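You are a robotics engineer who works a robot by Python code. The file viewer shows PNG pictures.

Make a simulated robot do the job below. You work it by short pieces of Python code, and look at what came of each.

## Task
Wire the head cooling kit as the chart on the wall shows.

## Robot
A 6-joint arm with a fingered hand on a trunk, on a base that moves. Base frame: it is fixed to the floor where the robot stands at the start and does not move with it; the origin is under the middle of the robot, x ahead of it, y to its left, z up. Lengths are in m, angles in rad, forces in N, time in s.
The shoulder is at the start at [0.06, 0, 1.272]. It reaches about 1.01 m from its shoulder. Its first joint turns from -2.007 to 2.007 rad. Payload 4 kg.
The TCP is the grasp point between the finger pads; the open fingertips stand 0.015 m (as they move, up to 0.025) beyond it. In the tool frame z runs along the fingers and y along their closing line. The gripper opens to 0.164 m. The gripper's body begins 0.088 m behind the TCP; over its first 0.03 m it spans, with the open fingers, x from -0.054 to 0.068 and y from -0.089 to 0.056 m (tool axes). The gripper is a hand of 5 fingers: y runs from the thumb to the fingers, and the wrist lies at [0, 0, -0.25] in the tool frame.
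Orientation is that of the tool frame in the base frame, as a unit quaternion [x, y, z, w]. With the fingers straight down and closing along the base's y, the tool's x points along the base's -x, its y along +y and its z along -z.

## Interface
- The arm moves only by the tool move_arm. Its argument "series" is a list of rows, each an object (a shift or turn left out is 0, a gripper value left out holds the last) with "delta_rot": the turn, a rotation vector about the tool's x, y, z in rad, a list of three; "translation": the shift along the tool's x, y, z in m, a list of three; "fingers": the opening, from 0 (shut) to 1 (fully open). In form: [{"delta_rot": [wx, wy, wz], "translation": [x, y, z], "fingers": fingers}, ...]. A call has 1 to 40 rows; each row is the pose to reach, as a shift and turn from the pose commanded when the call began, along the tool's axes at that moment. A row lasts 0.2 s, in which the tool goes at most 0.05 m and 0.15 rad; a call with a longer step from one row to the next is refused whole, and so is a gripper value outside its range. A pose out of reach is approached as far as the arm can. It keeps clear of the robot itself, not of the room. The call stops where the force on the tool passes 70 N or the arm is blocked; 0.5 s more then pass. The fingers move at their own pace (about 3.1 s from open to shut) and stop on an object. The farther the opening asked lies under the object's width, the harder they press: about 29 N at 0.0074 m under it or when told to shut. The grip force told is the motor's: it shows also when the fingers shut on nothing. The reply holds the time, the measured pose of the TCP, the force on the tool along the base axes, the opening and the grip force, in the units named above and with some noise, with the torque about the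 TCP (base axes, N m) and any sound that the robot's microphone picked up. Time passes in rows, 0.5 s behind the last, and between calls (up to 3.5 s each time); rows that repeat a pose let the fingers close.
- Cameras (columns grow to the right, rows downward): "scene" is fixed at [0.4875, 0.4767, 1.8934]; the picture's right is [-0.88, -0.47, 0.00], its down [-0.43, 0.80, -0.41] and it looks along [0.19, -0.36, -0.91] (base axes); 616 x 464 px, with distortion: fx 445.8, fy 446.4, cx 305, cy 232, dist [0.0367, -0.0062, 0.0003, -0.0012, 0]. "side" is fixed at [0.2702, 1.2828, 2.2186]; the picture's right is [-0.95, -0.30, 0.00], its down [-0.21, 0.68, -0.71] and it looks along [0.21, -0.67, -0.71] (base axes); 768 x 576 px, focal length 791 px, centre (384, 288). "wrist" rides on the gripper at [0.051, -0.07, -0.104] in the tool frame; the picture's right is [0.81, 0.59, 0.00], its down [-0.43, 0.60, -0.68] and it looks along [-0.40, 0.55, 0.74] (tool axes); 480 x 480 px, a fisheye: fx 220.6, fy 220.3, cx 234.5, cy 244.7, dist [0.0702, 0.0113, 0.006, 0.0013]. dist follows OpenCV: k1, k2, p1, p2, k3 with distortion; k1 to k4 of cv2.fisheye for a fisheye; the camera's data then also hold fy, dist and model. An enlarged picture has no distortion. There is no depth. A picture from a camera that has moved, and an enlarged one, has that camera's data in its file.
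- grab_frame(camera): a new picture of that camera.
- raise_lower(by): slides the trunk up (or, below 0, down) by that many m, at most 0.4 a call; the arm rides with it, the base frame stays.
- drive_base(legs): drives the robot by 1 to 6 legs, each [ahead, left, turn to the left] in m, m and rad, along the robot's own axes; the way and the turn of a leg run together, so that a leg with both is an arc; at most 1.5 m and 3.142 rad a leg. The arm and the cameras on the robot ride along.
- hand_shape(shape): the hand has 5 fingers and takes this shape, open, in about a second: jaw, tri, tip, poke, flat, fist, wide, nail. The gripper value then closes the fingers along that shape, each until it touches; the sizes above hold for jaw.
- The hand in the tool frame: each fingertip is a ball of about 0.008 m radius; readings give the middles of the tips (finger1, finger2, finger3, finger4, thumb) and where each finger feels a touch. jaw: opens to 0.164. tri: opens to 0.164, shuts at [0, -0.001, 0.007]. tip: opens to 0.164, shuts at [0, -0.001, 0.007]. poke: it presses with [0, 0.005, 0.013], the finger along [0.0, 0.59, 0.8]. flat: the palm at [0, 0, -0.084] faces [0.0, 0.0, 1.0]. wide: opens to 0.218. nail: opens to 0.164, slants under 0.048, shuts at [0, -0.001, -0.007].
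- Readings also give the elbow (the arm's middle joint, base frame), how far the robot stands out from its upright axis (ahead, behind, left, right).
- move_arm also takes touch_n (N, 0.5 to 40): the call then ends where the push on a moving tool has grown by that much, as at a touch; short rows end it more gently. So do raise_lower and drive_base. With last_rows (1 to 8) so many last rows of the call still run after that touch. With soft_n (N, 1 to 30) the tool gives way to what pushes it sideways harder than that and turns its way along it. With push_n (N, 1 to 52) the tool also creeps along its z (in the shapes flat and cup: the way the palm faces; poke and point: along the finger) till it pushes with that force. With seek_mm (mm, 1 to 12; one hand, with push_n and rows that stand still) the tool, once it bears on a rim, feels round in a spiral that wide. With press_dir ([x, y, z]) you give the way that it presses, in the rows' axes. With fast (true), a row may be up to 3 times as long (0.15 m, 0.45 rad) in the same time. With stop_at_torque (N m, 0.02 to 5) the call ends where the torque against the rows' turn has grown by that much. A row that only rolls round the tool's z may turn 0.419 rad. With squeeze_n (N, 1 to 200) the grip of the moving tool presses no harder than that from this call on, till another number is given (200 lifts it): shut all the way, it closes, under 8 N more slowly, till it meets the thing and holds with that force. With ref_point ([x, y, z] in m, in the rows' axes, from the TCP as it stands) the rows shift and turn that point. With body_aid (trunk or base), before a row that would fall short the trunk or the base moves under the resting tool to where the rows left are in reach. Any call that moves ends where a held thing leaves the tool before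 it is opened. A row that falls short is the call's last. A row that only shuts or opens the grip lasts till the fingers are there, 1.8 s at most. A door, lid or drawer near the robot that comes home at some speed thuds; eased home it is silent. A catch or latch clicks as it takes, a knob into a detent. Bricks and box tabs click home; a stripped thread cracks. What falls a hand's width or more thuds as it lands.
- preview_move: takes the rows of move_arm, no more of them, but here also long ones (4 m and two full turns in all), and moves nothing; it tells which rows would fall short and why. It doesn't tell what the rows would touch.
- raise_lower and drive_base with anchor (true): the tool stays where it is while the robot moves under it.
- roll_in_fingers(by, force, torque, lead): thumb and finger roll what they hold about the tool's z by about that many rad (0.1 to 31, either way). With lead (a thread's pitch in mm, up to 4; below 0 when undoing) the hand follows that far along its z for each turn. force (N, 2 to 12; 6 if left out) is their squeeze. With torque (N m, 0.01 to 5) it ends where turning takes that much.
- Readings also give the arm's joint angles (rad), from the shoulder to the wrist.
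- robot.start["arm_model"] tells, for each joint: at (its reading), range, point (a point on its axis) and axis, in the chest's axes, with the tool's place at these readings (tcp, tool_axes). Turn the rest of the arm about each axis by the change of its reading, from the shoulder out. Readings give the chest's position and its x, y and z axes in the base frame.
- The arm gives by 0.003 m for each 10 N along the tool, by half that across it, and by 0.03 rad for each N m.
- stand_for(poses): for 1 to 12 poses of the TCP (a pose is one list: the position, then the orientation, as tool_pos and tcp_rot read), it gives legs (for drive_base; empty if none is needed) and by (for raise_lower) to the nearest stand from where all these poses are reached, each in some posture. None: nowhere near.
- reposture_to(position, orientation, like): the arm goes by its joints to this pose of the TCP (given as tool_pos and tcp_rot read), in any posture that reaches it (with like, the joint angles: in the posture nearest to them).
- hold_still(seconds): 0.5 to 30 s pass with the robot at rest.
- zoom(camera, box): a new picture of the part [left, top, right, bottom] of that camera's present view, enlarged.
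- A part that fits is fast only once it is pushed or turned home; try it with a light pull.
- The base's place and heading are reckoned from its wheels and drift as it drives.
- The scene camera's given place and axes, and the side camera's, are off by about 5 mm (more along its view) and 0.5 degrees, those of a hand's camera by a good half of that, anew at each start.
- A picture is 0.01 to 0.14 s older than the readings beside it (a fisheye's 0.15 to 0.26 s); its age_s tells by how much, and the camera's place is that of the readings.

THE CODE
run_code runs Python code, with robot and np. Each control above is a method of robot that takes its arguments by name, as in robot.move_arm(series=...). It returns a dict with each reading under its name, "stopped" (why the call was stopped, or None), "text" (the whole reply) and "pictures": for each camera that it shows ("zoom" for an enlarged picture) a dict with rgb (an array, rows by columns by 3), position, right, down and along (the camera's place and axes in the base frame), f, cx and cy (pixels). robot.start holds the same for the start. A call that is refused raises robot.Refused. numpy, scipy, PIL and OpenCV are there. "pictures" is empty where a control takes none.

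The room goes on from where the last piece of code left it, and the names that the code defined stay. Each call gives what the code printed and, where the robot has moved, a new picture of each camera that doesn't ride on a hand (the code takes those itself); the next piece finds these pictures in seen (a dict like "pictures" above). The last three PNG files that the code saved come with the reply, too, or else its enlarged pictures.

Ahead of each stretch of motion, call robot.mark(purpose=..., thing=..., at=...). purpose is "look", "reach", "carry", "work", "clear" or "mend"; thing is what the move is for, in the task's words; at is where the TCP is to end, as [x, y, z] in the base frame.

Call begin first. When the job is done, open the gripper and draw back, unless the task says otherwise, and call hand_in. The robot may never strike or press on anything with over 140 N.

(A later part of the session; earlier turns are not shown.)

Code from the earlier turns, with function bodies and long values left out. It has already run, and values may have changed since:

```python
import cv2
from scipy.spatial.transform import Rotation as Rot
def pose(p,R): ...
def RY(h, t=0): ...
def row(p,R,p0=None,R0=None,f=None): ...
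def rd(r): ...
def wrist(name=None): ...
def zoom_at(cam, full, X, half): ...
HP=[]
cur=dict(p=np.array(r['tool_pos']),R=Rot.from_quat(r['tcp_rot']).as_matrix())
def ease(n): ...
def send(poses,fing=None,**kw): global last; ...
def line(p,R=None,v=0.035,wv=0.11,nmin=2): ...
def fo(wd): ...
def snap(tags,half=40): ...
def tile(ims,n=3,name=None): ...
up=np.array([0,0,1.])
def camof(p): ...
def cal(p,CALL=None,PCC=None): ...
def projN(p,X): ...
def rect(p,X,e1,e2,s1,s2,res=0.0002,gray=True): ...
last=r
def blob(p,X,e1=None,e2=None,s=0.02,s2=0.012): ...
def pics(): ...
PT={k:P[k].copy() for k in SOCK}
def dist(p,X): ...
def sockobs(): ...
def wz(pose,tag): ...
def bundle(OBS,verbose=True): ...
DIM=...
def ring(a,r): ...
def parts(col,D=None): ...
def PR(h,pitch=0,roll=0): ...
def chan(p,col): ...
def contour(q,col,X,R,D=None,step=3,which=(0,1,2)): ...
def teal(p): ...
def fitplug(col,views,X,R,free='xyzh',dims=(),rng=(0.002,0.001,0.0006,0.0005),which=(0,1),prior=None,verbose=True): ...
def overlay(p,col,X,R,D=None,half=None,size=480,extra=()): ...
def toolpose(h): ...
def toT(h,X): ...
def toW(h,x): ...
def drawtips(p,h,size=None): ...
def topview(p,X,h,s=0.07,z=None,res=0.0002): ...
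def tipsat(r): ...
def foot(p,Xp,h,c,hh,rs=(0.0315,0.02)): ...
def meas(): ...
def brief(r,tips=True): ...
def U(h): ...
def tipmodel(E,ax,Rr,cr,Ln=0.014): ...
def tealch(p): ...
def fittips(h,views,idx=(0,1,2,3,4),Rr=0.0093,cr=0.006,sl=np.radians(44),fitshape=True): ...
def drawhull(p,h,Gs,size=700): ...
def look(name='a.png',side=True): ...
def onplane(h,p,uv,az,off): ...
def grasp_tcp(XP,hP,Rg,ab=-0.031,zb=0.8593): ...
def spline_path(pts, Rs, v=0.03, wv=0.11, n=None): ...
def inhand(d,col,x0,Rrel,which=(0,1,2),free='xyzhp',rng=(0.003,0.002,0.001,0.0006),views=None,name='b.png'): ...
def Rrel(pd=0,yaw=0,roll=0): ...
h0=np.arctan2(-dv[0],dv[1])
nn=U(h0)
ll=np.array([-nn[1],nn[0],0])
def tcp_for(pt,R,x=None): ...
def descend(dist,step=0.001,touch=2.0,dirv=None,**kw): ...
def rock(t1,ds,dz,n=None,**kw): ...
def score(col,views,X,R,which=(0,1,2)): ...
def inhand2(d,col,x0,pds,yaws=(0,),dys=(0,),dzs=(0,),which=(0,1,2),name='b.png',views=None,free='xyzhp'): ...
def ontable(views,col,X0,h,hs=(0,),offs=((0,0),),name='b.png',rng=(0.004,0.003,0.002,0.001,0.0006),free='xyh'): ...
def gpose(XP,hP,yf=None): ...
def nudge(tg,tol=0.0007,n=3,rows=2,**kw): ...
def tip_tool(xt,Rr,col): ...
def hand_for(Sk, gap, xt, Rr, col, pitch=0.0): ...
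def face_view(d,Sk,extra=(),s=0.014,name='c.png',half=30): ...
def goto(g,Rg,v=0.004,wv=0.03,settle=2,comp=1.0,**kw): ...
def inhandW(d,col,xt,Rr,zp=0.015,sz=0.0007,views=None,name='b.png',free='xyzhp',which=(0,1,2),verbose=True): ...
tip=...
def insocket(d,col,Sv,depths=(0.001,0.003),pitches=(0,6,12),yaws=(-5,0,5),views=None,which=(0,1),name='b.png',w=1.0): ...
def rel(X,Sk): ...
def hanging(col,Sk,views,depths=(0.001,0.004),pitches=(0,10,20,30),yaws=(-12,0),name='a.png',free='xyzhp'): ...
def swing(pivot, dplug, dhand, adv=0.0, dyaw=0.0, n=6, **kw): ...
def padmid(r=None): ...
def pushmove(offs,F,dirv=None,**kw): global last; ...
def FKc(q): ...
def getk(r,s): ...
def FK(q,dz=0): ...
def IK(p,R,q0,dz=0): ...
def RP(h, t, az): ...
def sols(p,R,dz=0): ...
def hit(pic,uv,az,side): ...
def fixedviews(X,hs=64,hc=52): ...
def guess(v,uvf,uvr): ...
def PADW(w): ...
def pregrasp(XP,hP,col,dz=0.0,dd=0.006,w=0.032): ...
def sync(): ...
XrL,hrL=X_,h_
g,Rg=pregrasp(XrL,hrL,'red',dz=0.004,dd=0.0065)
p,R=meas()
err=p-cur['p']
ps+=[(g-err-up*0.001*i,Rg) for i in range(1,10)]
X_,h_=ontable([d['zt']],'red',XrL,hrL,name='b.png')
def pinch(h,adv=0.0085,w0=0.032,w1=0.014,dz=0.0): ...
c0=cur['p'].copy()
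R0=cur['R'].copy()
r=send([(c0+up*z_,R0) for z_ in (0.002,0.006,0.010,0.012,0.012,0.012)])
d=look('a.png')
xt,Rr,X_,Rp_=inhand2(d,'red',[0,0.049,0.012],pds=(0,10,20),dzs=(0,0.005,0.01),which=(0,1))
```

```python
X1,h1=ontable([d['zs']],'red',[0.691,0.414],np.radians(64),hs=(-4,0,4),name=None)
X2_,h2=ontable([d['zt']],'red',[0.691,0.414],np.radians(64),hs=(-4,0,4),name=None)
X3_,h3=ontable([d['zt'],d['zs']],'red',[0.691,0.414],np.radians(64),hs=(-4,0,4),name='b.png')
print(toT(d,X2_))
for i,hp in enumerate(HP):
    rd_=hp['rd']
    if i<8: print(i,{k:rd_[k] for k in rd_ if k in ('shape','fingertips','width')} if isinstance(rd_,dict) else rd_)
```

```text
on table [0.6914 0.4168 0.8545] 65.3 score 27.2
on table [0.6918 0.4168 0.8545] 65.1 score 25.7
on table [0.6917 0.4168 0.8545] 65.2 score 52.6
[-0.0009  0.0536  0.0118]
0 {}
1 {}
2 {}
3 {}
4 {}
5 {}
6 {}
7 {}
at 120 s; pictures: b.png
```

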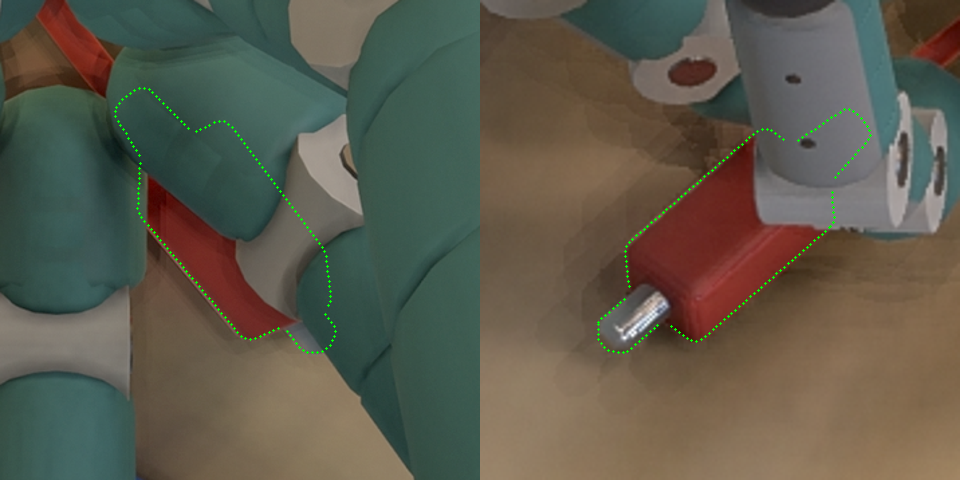

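```python
XrL,hrL=X2_,h2
LEAN=np.radians(-4.5); YF=0.0455; ZT=0.8672
def pregrasp(XP,hP,dz=0.0,yf=None):
    R=RY(hP,LEAN); g=XP-U(hP)*((YF if yf is None else yf)*np.cos(LEAN)+0.009*np.sin(LEAN)); g[2]=ZT+dz
    return g,R
def down_to(g,Rg,fing=None,pre=()):
    global last
    p,R=meas(); err=p-cur['p']; tg=g-err+up*0.003
    ps=list(pre)+line(tg,Rg,v=0.005); n0=len(ps); ps+=[(tg-up*0.001*i,Rg) for i in range(1,8)]
    r=send(ps,fing=fing,touch_n=1.8)
    if r['stopped']:
        cur['R']=Rg
    return r
sync()
g,Rg=pregrasp(XrL,hrL)
robot.mark(purpose='mend',thing='free plug of the red lead',at=[float(v) for v in g])
r=down_to(g,Rg,fing=fo(0.045),pre=[(cur['p']+up*0.001,cur['R'])]); brief(r); print(g)
d=look('a.png')
X_,h_=ontable([d['zt']],'red',XrL,hrL,name='b.png'); print('in tool',toT(d,X_),'rear',toT(d,X_-U(h_)*0.0272))
```

```text
t 122.4 stop stopped in row 8: the force on the tool changed by as much as was asked; the commanded pose now lies on the row's line, as far along as the tool got p [0.6738, 0.3768, 0.8681] h 65.03 tilt -4.75 roll 0.24 F [0.9, -0.4, 1.1] T [0.02, -0.04, 0.02] w 0.0447 ff 0.0
  tips [[0.0287, -0.0104, 0.0072], [0.0185, 0.0241, 0.0055], [-0.0181, 0.0232, 0.0066], [-0.0294, -0.0088, 0.0057], [-0.0001, -0.0294, 0.0071]]
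   touch: [-, -, [-0.0122, 0.0256, 0.0164], -, -]
   stopped in row 8: the force on the tool changed by as much as was asked; the commanded pose now lies on the row's line, as far along as the tool got
[0.6731 0.3763 0.8672]
on table [0.6899 0.4169 0.8545] 65.9 score 61.3
in tool [0.0023 0.0441 0.01  ] rear [0.0019 0.017  0.0122]
at 122 s; pictures: scene, side, a.png, b.png
```

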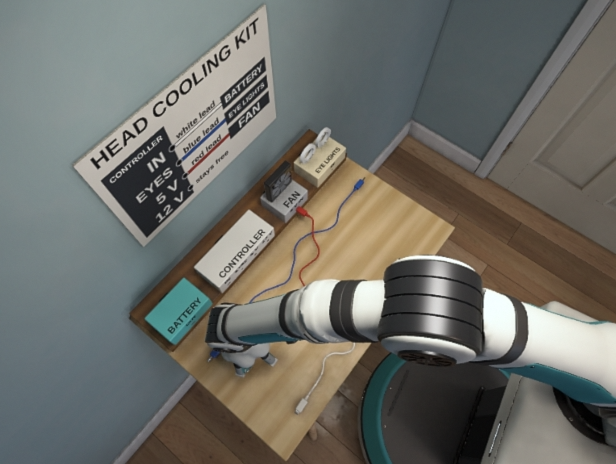

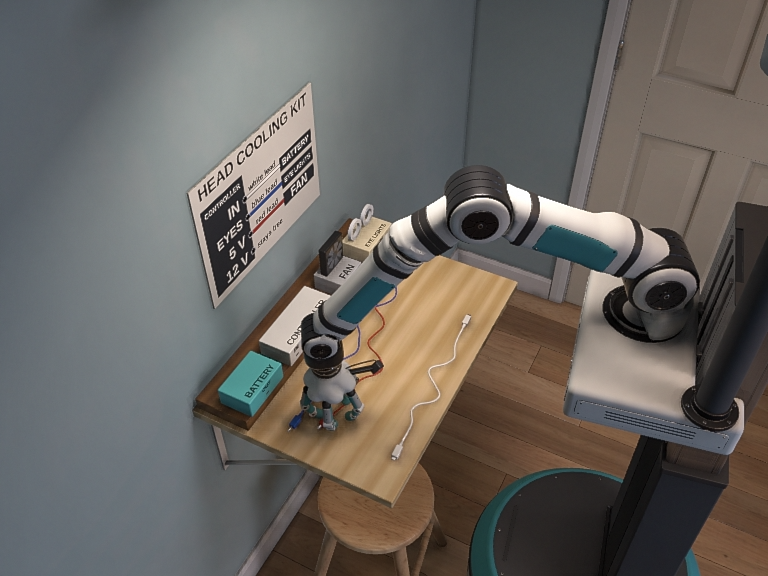

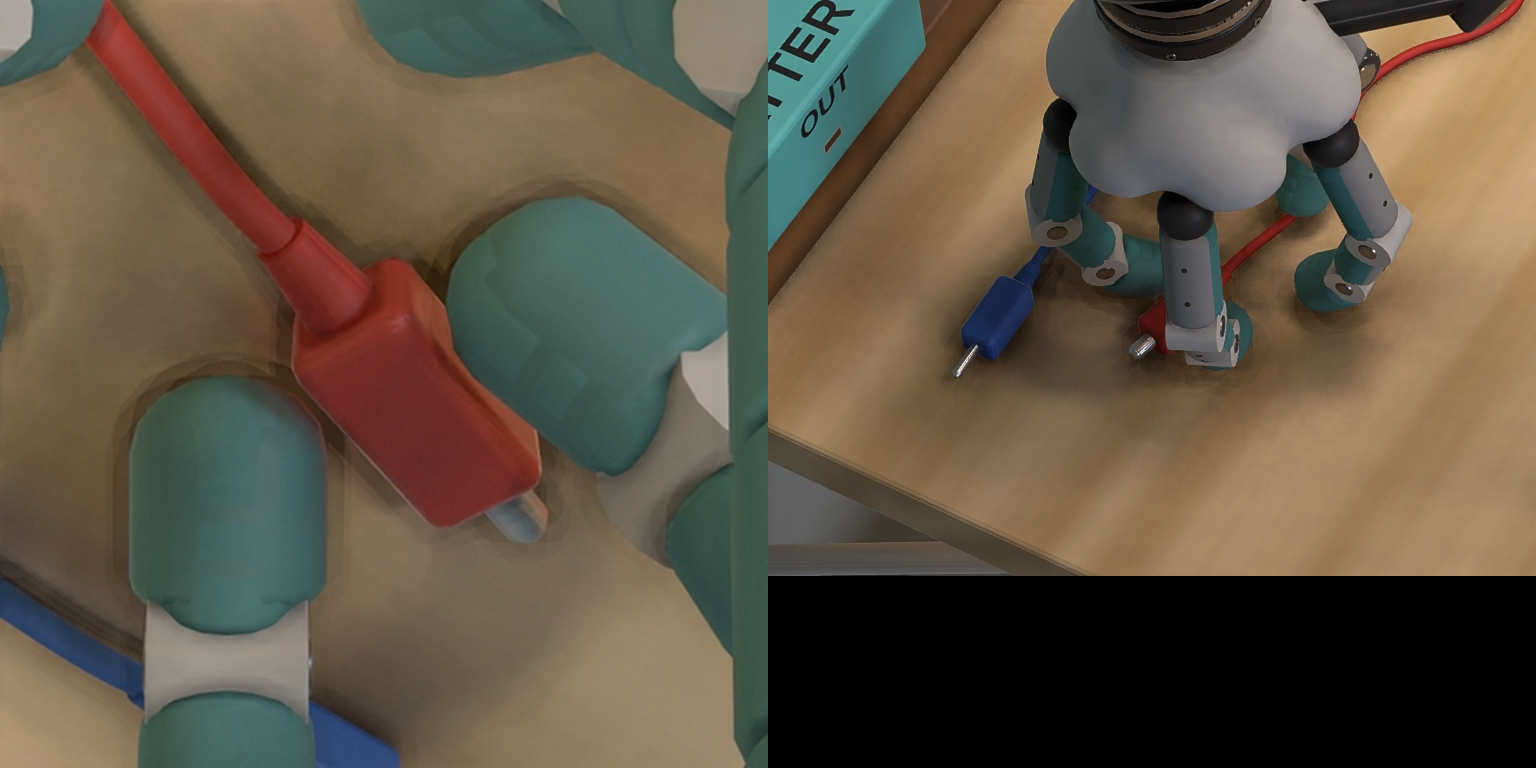

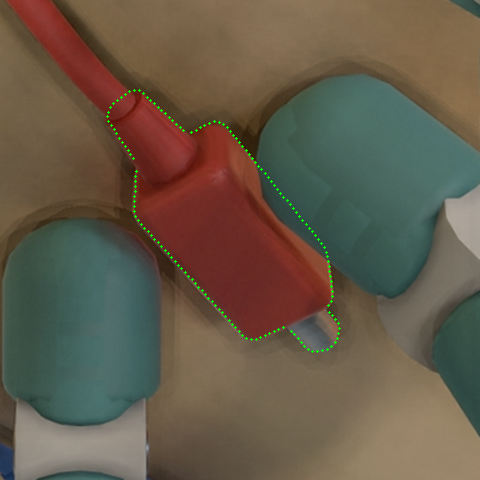

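```python
def pinch(h,adv=0.0,lat=0.0,w1=0.027,dz=-0.0007):
    c0=cur['p'].copy(); R0=cur['R'].copy(); o=U(h)*adv+np.cross(up,U(h))*lat
    ws=[0.041,0.0365,0.032,w1,w1,w1]; zs=[0,0.3,0.7,1,1,1]
    return send([(c0+o+up*dz*s,R0) for s in zs],fing=[fo(w) for w in ws])
robot.mark(purpose='reach',thing='free plug of the red lead',at=[float(v) for v in meas()[0]])
r=pinch(hrL,adv=-0.001,lat=0.0012); brief(r)
d=look('a.png')
X_,h_=ontable([d['zt'],d['zs']],'red',X_,h_,offs=((0,0),(-0.002,-0.003)),name=None); print('in tool',toT(d,X_))
xt,Rr,X_,Rp_=inhand2(d,'red',toT(d,X_),pds=(-4.5,),which=(0,1))
```

```text
t 124.7 stop None p [0.6732, 0.3767, 0.8679] h 65.02 tilt -4.73 roll 0.13 F [-0.7, -0.4, 2.1] T [-0.02, -0.02, 0.01] w 0.0261 ff 0.0
  tips [[0.02, -0.0074, 0.0062], [0.0148, 0.0189, 0.0093], [-0.0136, 0.0193, 0.0079], [-0.0198, -0.0067, 0.0065], [-0.0003, -0.0244, 0.0081]]
   mean force: [0.15, -0.35, 1.11]
   touch: [-, [0.0076, 0.0197, 0.0112], [-0.0092, 0.0195, 0.0136], -, -]
on table [0.6884 0.4099 0.8545] 63.9 score 71.1
in tool [0.0003 0.0375 0.0103]
 score 62.5 in tool [0.0006 0.0375 0.0096] yaw 0.4 pitch down -8.1 | world [0.6881 0.4101 0.8552] [65.4  3.4  0.1]
at 125 s; pictures: scene, side, a.png, b.png
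```

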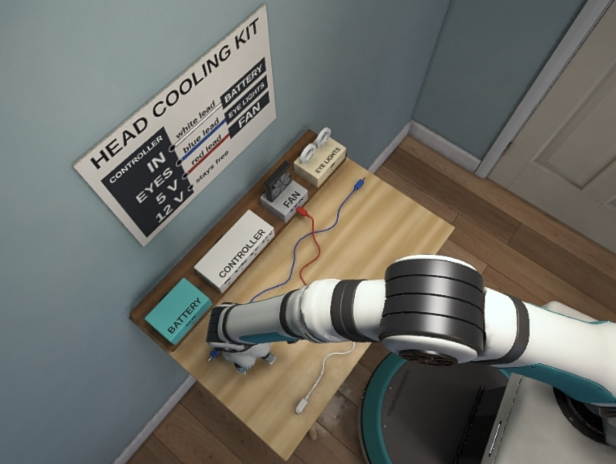

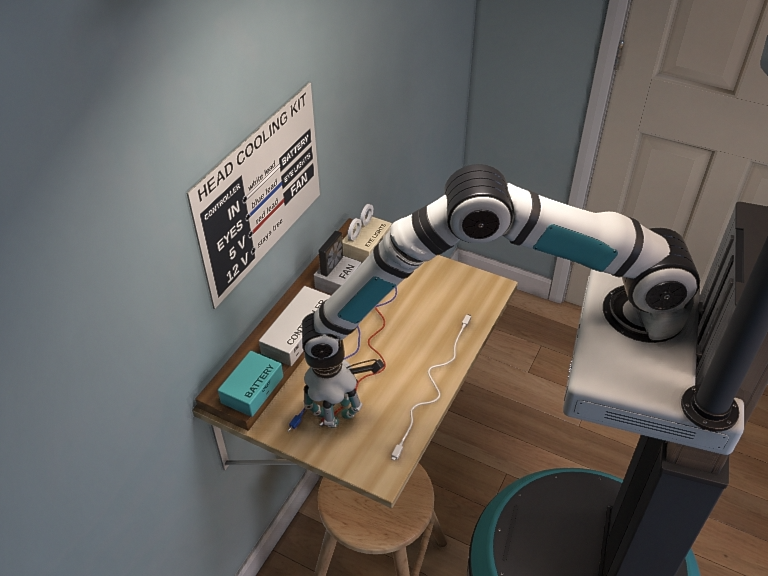

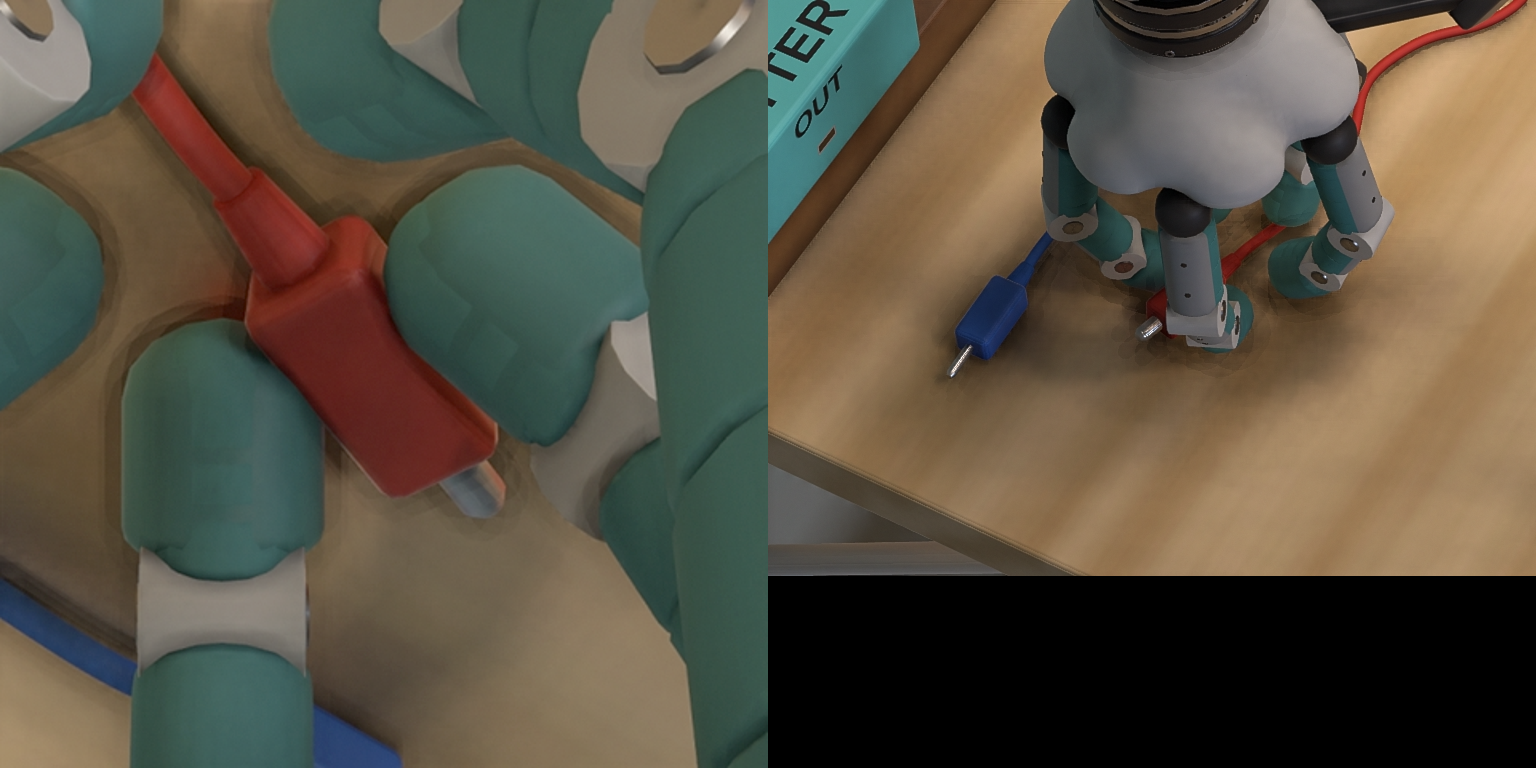

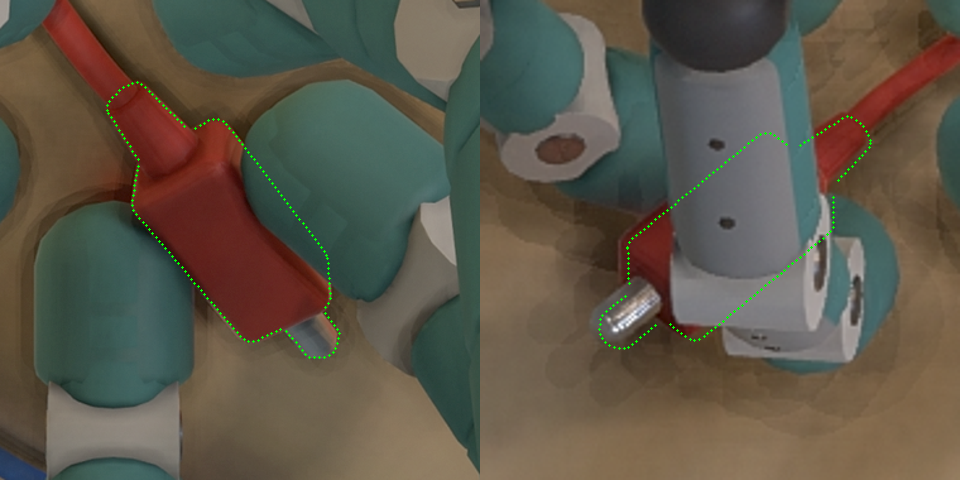

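```python
c0=cur['p'].copy(); R0=cur['R'].copy()
robot.mark(purpose='mend',thing='free plug of the red lead',at=[float(v) for v in meas()[0]-U(hrL)*0.005])
o=-U(hrL)*0.005+up*0.0005
r=send([(c0+o*s,R0) for s in (0,0.3,1,1,1)],fing=[fo(w) for w in (0.036,0.042,0.042,0.042,0.042)]); brief(r)
d=look('a.png')
X_,h_=ontable([d['zt']],'red',X_,hrL,offs=((0,0),(0.002,0.003),(-0.002,-0.003)),name='b.png'); print('in tool',toT(d,X_),'rear',toT(d,X_-U(h_)*0.0272))
```

```text
t 126.3 stop None p [0.6687, 0.3725, 0.8671] h 65.02 tilt -4.73 roll 0.13 F [1.7, 0.5, 1.3] T [0.04, -0.05, 0.0] w 0.0425 ff 0.1
  tips [[0.027, -0.0092, 0.0065], [0.0163, 0.023, 0.0062], [-0.0187, 0.0228, 0.0069], [-0.0273, -0.0097, 0.0069], [0.0, -0.0279, 0.0049]]
   mean force: [0.2, 0.47, 0.7]
   touch: [-, -, [-0.0132, 0.0258, 0.0166], -, -]
on table [0.6914 0.4147 0.8545] 65.9 score 65.0
in tool [-0.0027  0.0487  0.0086] rear [-0.0032  0.0216  0.0109]
at 126 s; pictures: scene, side, a.png, b.png
```

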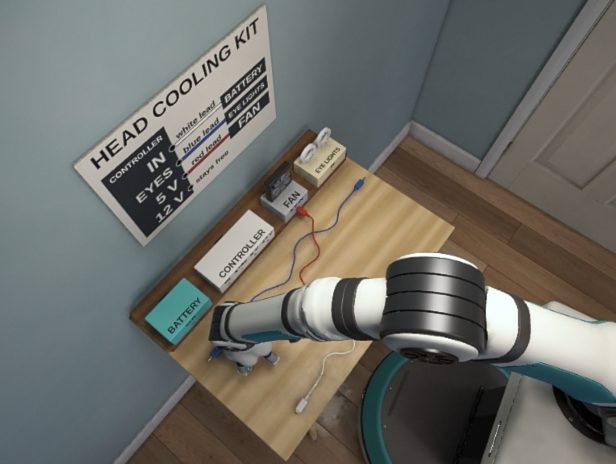

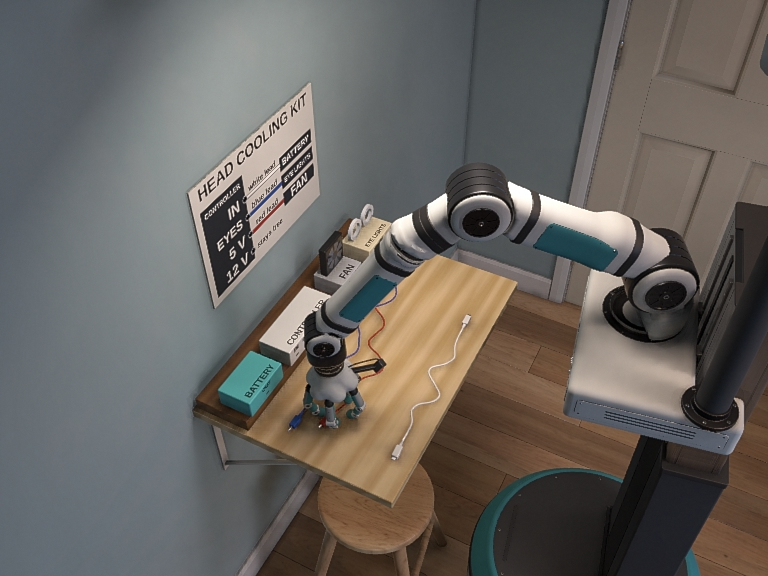

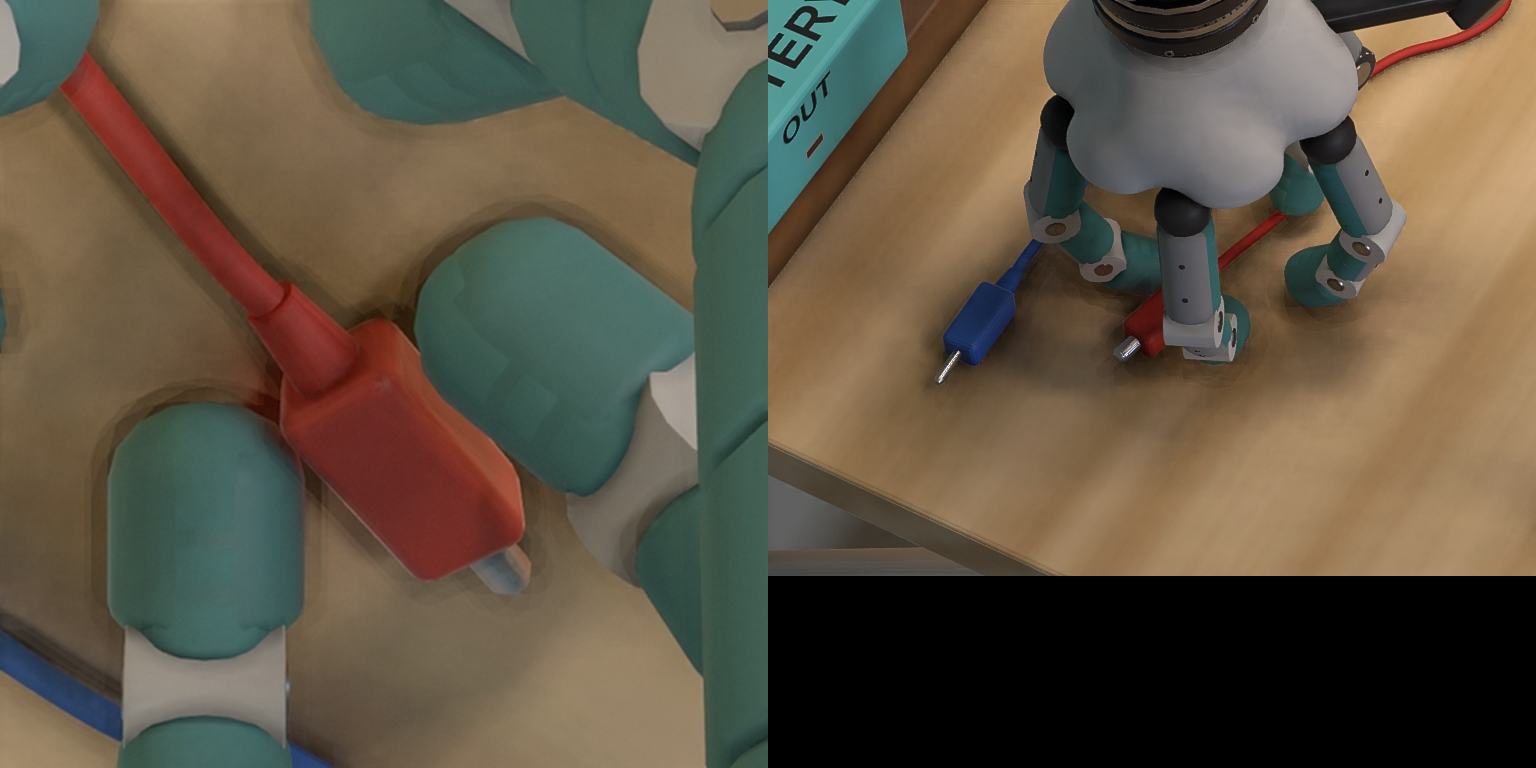

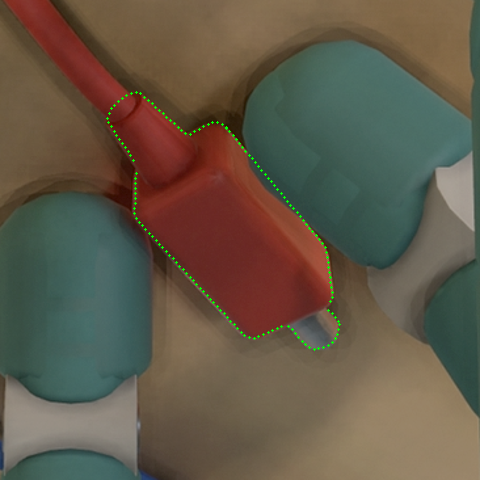

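```python
def pinch(h,adv=0.0,lat=0.0,w1=0.027,dz=0.0,w0=0.045):
    c0=cur['p'].copy(); R0=cur['R'].copy(); o=U(h)*adv+np.cross(up,U(h))*lat
    ws=[w0,w0-0.004,(w0-0.004+w1)/2,w1,w1,w1]; zs=[0,0.3,0.7,1,1,1]
    return send([(c0+o+up*dz*s,R0) for s in zs],fing=[fo(w) for w in ws])
robot.mark(purpose='reach',thing='free plug of the red lead',at=[float(v) for v in meas()[0]])
r=pinch(hrL,adv=0.0015,lat=-0.001,w0=0.042); brief(r)
d=look('a.png')
X_,h_=ontable([d['zt'],d['zs']],'red',X_,h_,offs=((0,0),(-0.002,-0.003)),name=None); print('in tool',toT(d,X_))
xt,Rr,X_,Rp_=inhand2(d,'red',toT(d,X_),pds=(-4.5,),which=(0,1))
```

```text
t 128.8 stop None p [0.6722, 0.3722, 0.868] h 65.03 tilt -4.75 roll 0.24 F [0.0, -1.1, 4.0] T [0.01, 0.01, -0.01] w 0.0263 ff 0.2
  tips [[0.02, -0.0068, 0.006], [0.0129, 0.0187, 0.0077], [-0.0137, 0.0198, 0.007], [-0.0203, -0.0069, 0.0066], [-0.0001, -0.0235, 0.0088]]
   mean force: [-0.09, -0.09, 0.76]
   touch: [-, [0.0072, 0.0195, 0.0108], [-0.0089, 0.0218, 0.0122], -, -]
on table [0.6907 0.4098 0.8545] 63.8 score 75.0
in tool [-0.001   0.0429  0.01  ]
 score 62.6 in tool [-0.0008  0.043   0.0096] yaw -0.1 pitch down -7.4 | world [0.6907 0.41   0.8549] [64.9  2.7  0.2]
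at 129 s; pictures: scene, side, a.png, b.png
```

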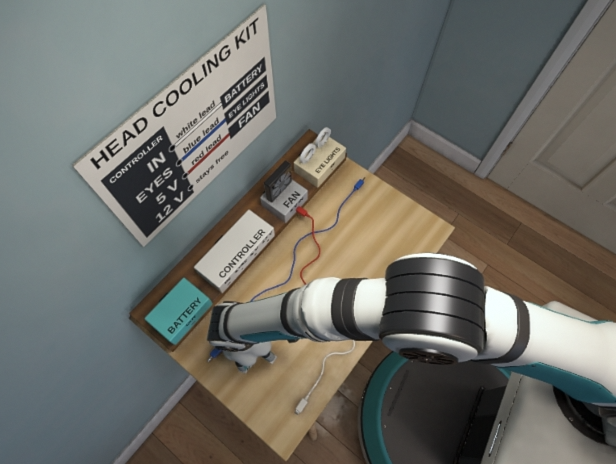

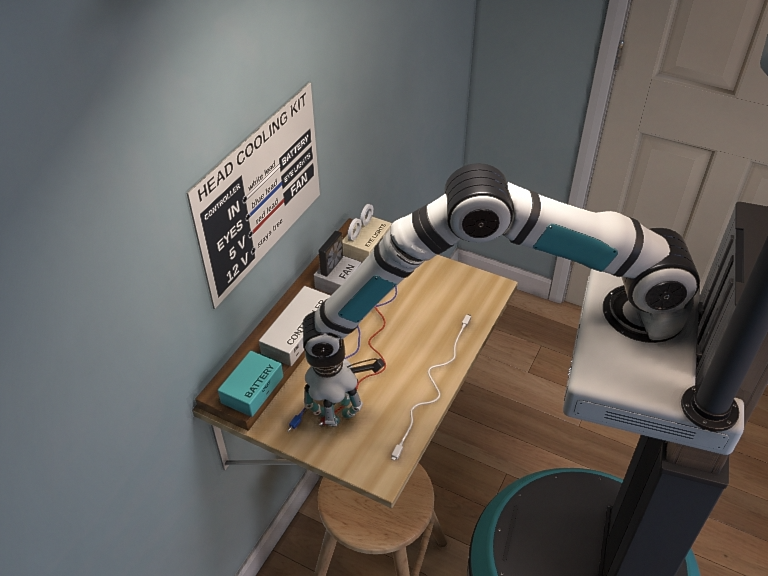

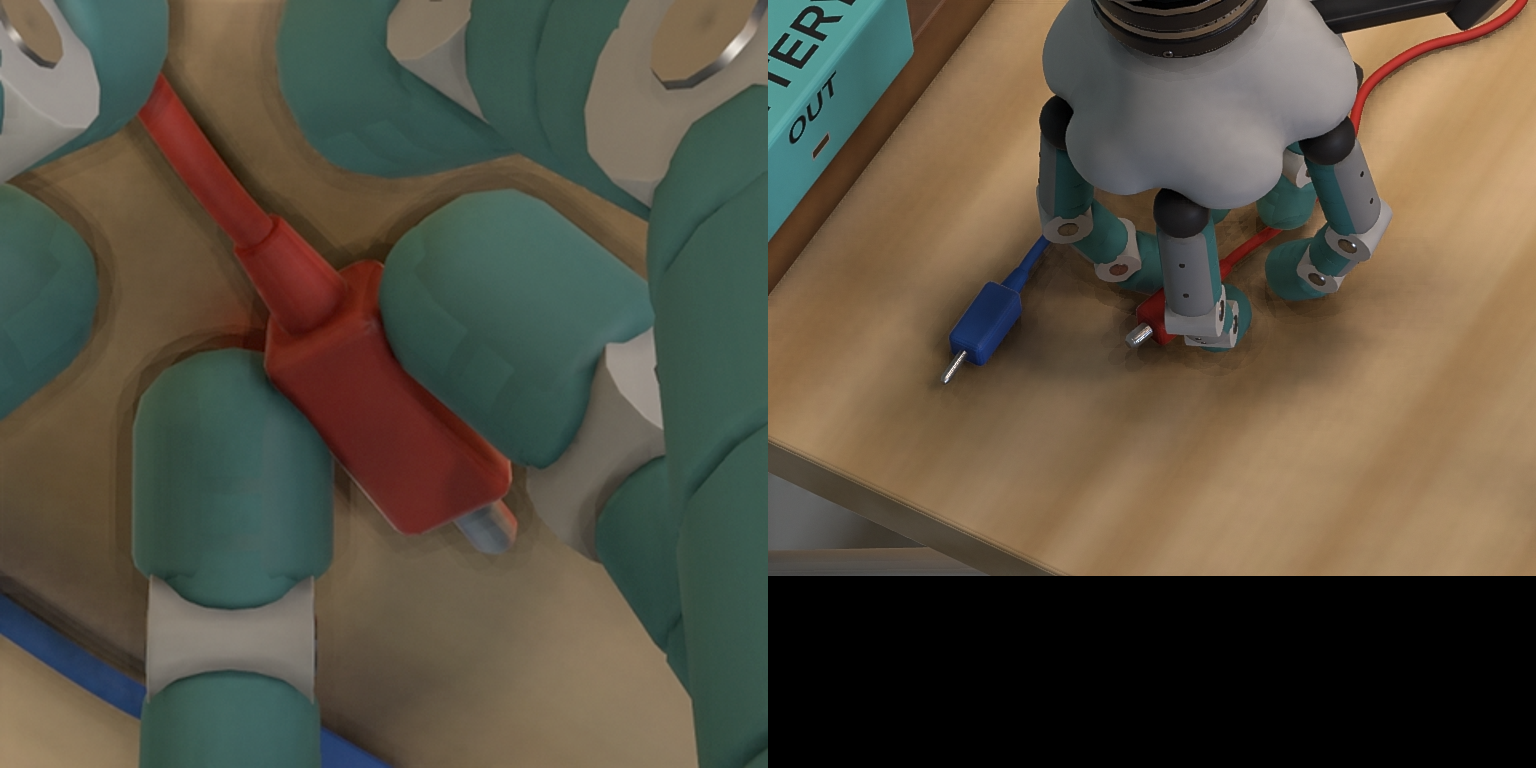

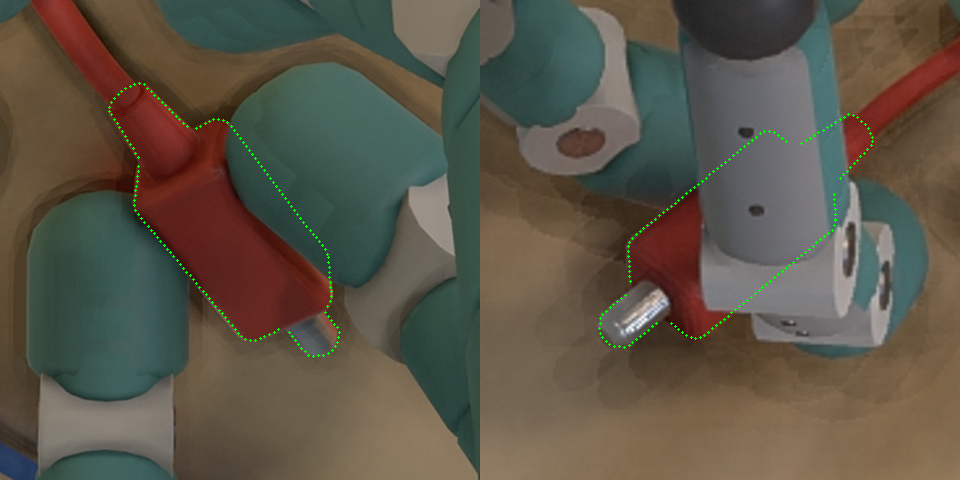

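```python
S=PT['5V'].copy(); col='red'
Rr=Rrel(np.radians(-6),np.radians(-0.5)); xt=np.array([-0.0009,0.043,0.0098])
g,Rg=hand_for(S,0.007,xt,Rr,col,pitch=np.radians(4))
print(g, np.degrees(np.arcsin(Rg[2,1])))
p,R=meas(); err=p-cur['p']; print(err)
robot.mark(purpose='carry',thing='red plug to the controller 5 V socket',at=[float(v) for v in g])
c0=cur['p'].copy()
pts=[c0+up*0.022-U(hrL)*0.003, np.array([0.668,0.29,0.912]), g-nn*0.022+ll*0.008+up*0.003-err, g-err]
Rs=[cur['R'],RY(np.radians(28),np.radians(-3)),RY(h0+np.radians(3),np.radians(-2)),Rg]
ps=spline_path(pts,Rs,v=0.02,wv=0.1); ps+=[ps[-1]]*2; print(len(ps))
r=send(ps); brief(r)
d=look('a.png')
xt,Rr,X_,Rp_=inhandW(d,col,xt,Rr,zp=0.012)
z,im=face_view(d,S,extra=[X_+Rp_[:,0]*DIM[col]['pin']])
print('tip',rel(X_+Rp_[:,0]*DIM[col]['pin'],S))
```

```text
[0.7187 0.2042 0.9061] -2.0000000000000004
[ 0.0005 -0.0006  0.0001]
17
t 132.6 stop None p [0.7174, 0.2038, 0.9049] h -9.82 tilt -2.27 roll -0.03 F [0.5, -0.2, -0.6] T [0.0, 0.02, 0.01] w 0.0277 ff 0.0
  tips [[0.02, -0.0068, 0.006], [0.0135, 0.0159, 0.0069], [-0.0131, 0.0172, 0.0071], [-0.0203, -0.0069, 0.0066], [0.0003, -0.022, 0.0069]]
   mean force: [0.17, -0.17, -0.09]
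   touch: [-, [0.007, 0.0171, 0.0072], [-0.0068, 0.0179, 0.0069], -, -]
 in tool [0.0011 0.0406 0.0065] yaw 1.5 pitch down -13.7 | world hpr [-8.3 11.4 -0.4] score 28.0
tip [-0.0108  0.0017  0.0032]
at 133 s; pictures: scene, side, a.png, b.png, c.png
```

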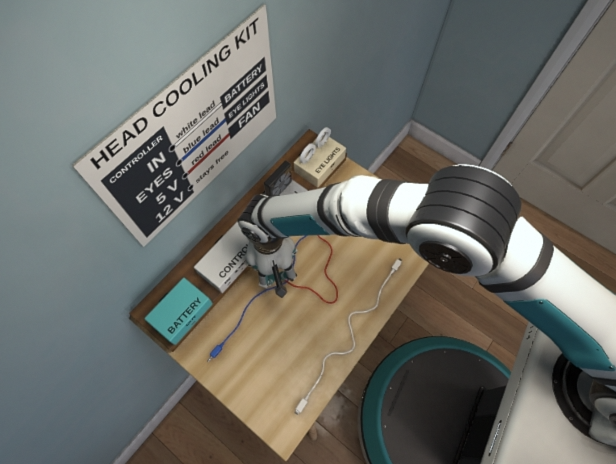

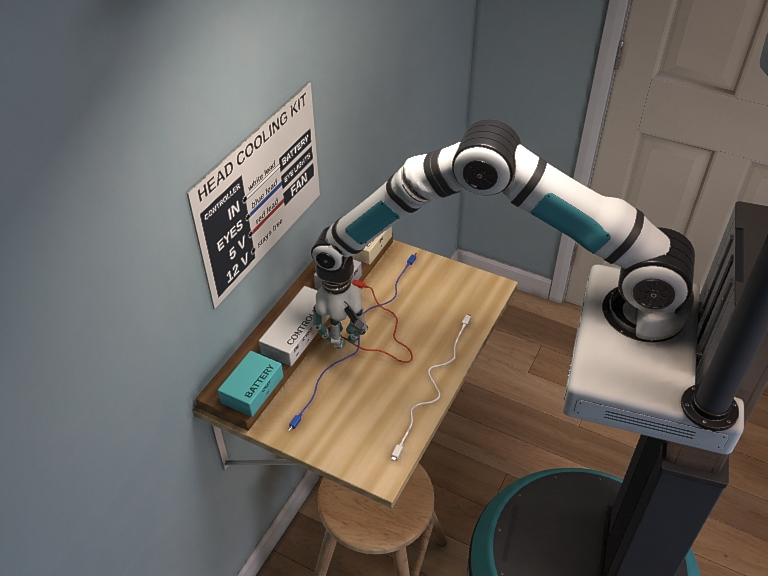

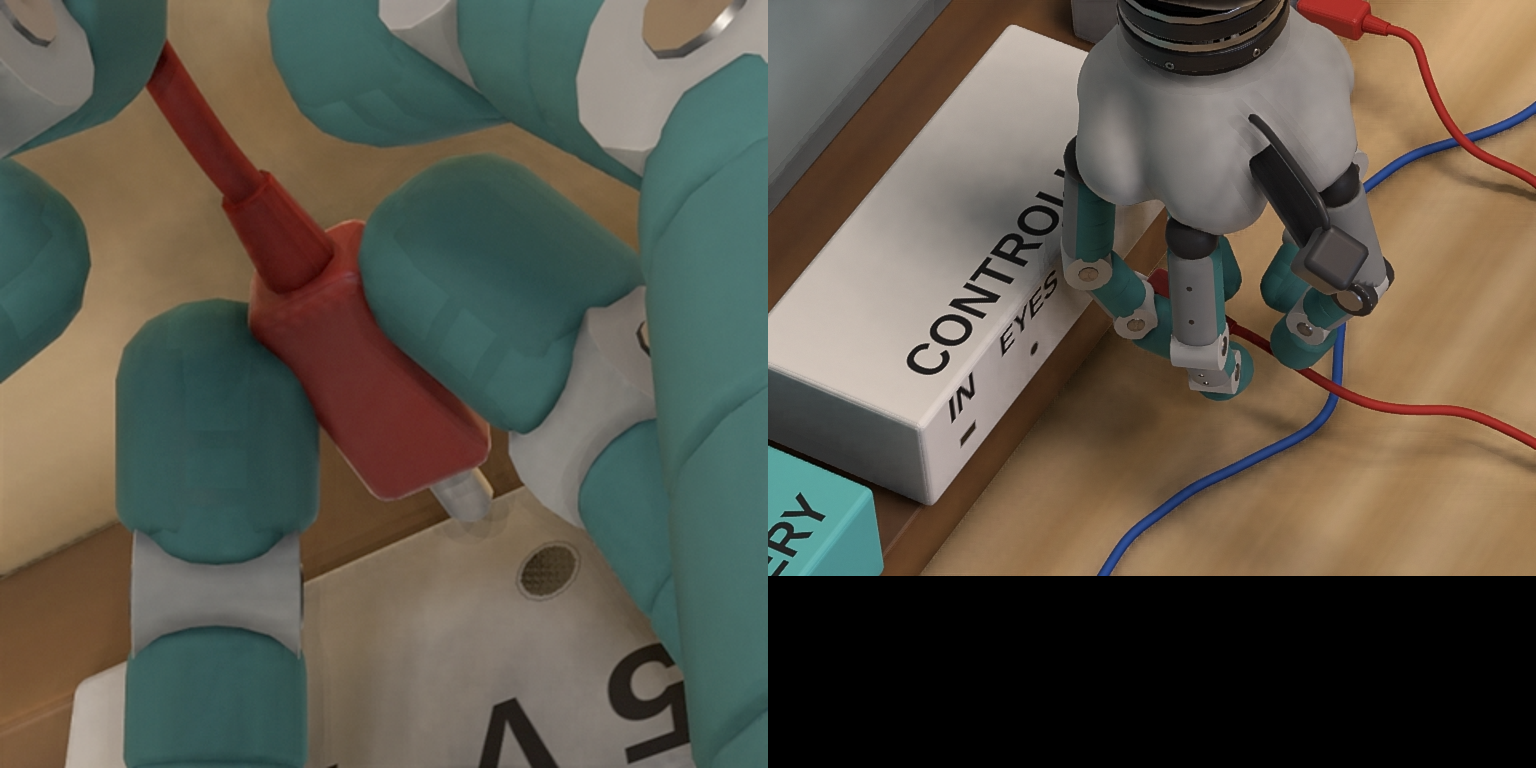

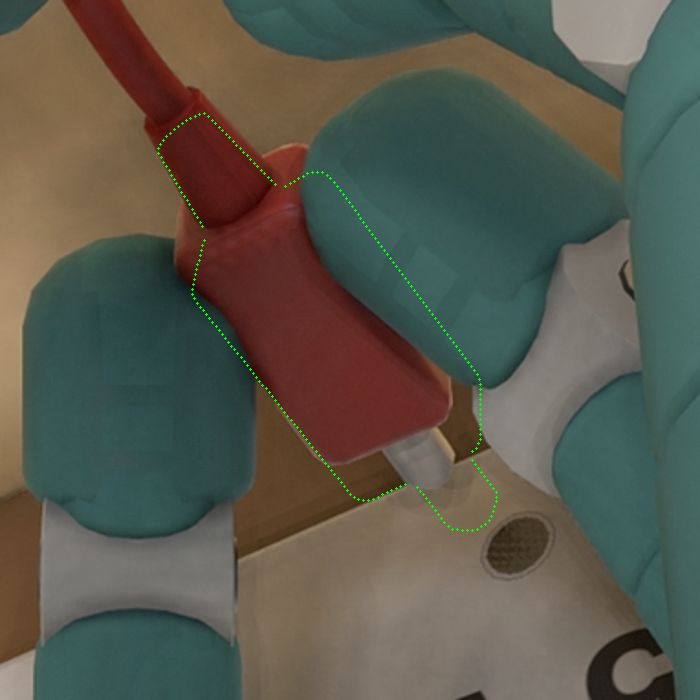

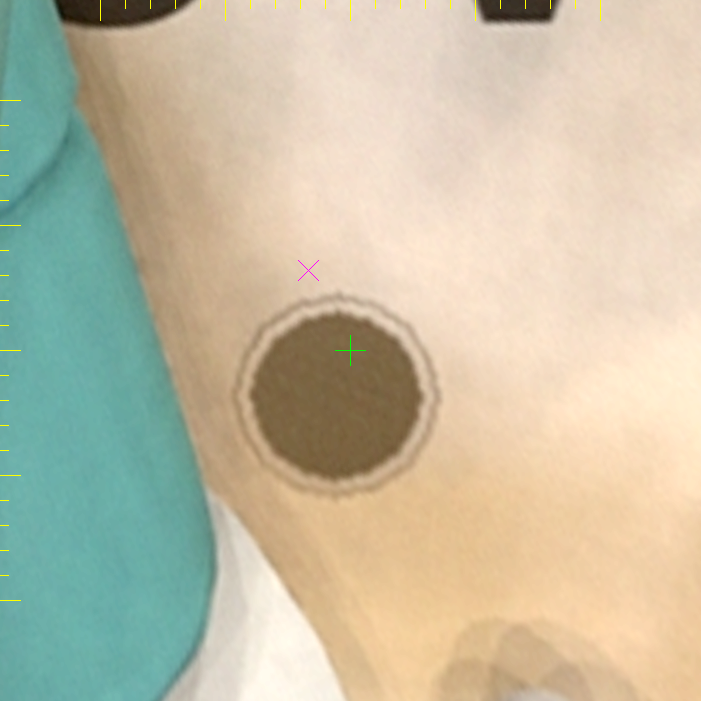

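```python
def fitW(d,col,ys=(0.036,0.039,0.042),pds=(-8,-2,4),zp=0.011,sz=0.001,name='b.png',which=(0,1,2),views=None):
    best=[]; vs=[d['zt']] if views is None else views
    for y in ys:
        for pd in pds:
            x0=np.array([0,y,zp+(y-0.018)*np.tan(np.radians(pd))])
            o=inhandW(d,col,x0,Rrel(np.radians(pd),0),zp=zp,sz=sz,name=None,verbose=False,which=which,views=views)
            best.append((score(col,vs,o[2],o[3],which),o))
    best.sort(key=lambda b:-b[0])
    for sc,(xt,Rr,X,Rp) in best[:3][::-1]:
        ax=Rr[:,0]; e=Rot.from_matrix(Rp).as_euler('ZYX')
        print(' score',round(sc,1),'in tool',xt,'yaw',round(np.degrees(np.arctan2(ax[0],ax[1])),1),'pitch down',round(np.degrees(np.arcsin(ax[2])),1),'| world hpr',np.round(np.degrees([e[0],-e[1],e[2]]),1),'tip',rel(X+Rp[:,0]*DIM[col]['pin'],S))
    if name: tile([overlay(v,col,X,Rp,size=700) for v in [d['zt'],d['zs']]],3,name)
    return xt,Rr,X,Rp
xt,Rr,X_,Rp_=fitW(d,col)
print(blob(z,S))
```

```text
score 56.4 in tool [-0.0013  0.0393  0.0114] yaw -2.6 pitch down -8.0 | world hpr [-12.4   5.7   0. ] tip [-0.0121 -0.0014 -0.0026]
 score 56.5 in tool [-0.0013  0.0392  0.0114] yaw -2.6 pitch down -7.9 | world hpr [-12.4   5.6   0.1] tip [-0.0122 -0.0014 -0.0026]
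 score 56.5 in tool [-0.0013  0.0393  0.0114] yaw -2.6 pitch down -7.9 | world hpr [-12.4   5.6  -0.2] tip [-0.0121 -0.0014 -0.0026]
None
at 133 s; pictures: b.png
```

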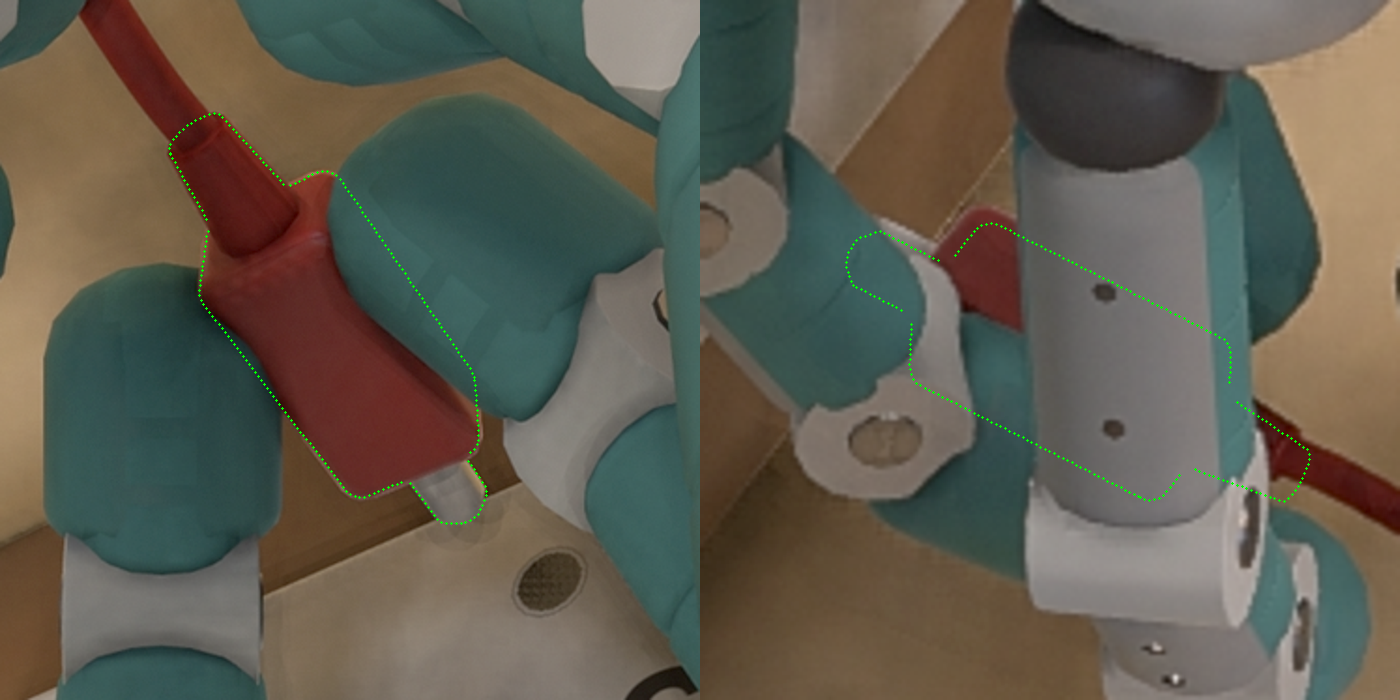

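```python
def findsock(im,Sk,res=0.00004,rmin=0.0012):
    g=cv2.GaussianBlur(im.astype(np.float32).mean(2),(0,0),2); c=g.shape[0]//2
    bg=np.percentile(g[c-150:c+150,c-150:c+150],75); m=(g<0.68*bg).astype(np.uint8)
    m=cv2.morphologyEx(m,cv2.MORPH_CLOSE,np.ones((7,7))); m=cv2.morphologyEx(m,cv2.MORPH_OPEN,np.ones((11,11)))
    n,lab,st,cen=cv2.connectedComponentsWithStats(m); best=None
    for i in range(1,n):
        x,y,w_,h_,a=st[i]
        if x==0 or y==0 or x+w_==g.shape[1] or y+h_==g.shape[0] or a<np.pi*(rmin/res)**2: continue
        dd=cen[i]-c
        if best is None or np.linalg.norm(dd)<np.linalg.norm(best[0]): best=(dd,w_*res,h_*res)
    if best is None: return None
    Sv=Sk-ll*best[0][0]*res-up*best[0][1]*res
    print('socket seen at',rel(Sv,Sk),'size',round(best[1],4),round(best[2],4)); return Sv
def aim(Sv,gap,X,Rp,dyaw=0.0,dtilt=0.0,v=0.004,settle=2,**kw):
    # move the hand so that the pin's tip comes 'gap' before Sv, turning about the tip
    p,R=meas(); tip=X+Rp[:,0]*DIM[col]['pin']
    Q=Rot.from_rotvec(up*dyaw).as_matrix()@Rot.from_rotvec(-ll*dtilt).as_matrix()
    pn=Sv-nn*gap+Q@(p-tip); dp=pn-p
    ps=line(cur['p']+dp,Q@cur['R'],v=v,wv=0.03); ps+=[ps[-1]]*settle
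    return send(ps,**kw)
def check(name=True):
    global d,xt,Rr,X_,Rp_,z,im,tip
    d=look('a.png')
    xt,Rr,X_,Rp_=inhandW(d,col,xt,Rr,zp=xt[2]+(0.018-xt[1])*Rr[2,0]/Rr[1,0],sz=0.0004)
    tip=X_+Rp_[:,0]*DIM[col]['pin']; print('tip',rel(tip,S))
    z,im=face_view(d,S,extra=[tip])
Sv=findsock(im,S)
robot.mark(purpose='carry',thing='red plug to the controller 5 V socket',at=[float(v) for v in meas()[0]+nn*0.009])
r=aim(Sv,0.003,X_,Rp_,dyaw=np.radians(2)); brief(r)
check(); Sv2=findsock(im,S)
```

```text
socket seen at [ 0.      0.0006 -0.0019] size 0.0069 0.0068
t 133.7 stop None p [0.7268, 0.2031, 0.9053] h -7.54 tilt -2.2 roll 0.1 F [-0.1, 0.5, 0.4] T [-0.03, 0.03, -0.03] w 0.0278 ff 0.1
  tips [[0.02, -0.0068, 0.006], [0.0128, 0.0179, 0.0067], [-0.0133, 0.0184, 0.0072], [-0.0203, -0.0069, 0.0066], [0.0003, -0.022, 0.0069]]
   mean force: [0.21, 0.32, 0.61]
   touch: [-, [0.0069, 0.0171, 0.0067], [-0.0062, 0.0178, 0.0065], -, -]
 in tool [-0.0027  0.042   0.0102] yaw -1.0 pitch down -9.9 | world hpr [-8.6  7.7 -0.2] score 40.0
tip [ 0.      0.0005 -0.0007]
socket seen at [0.     0.0006 0.002 ] size 0.0078 0.006
at 134 s; pictures: scene, side, a.png, b.png, c.png
```

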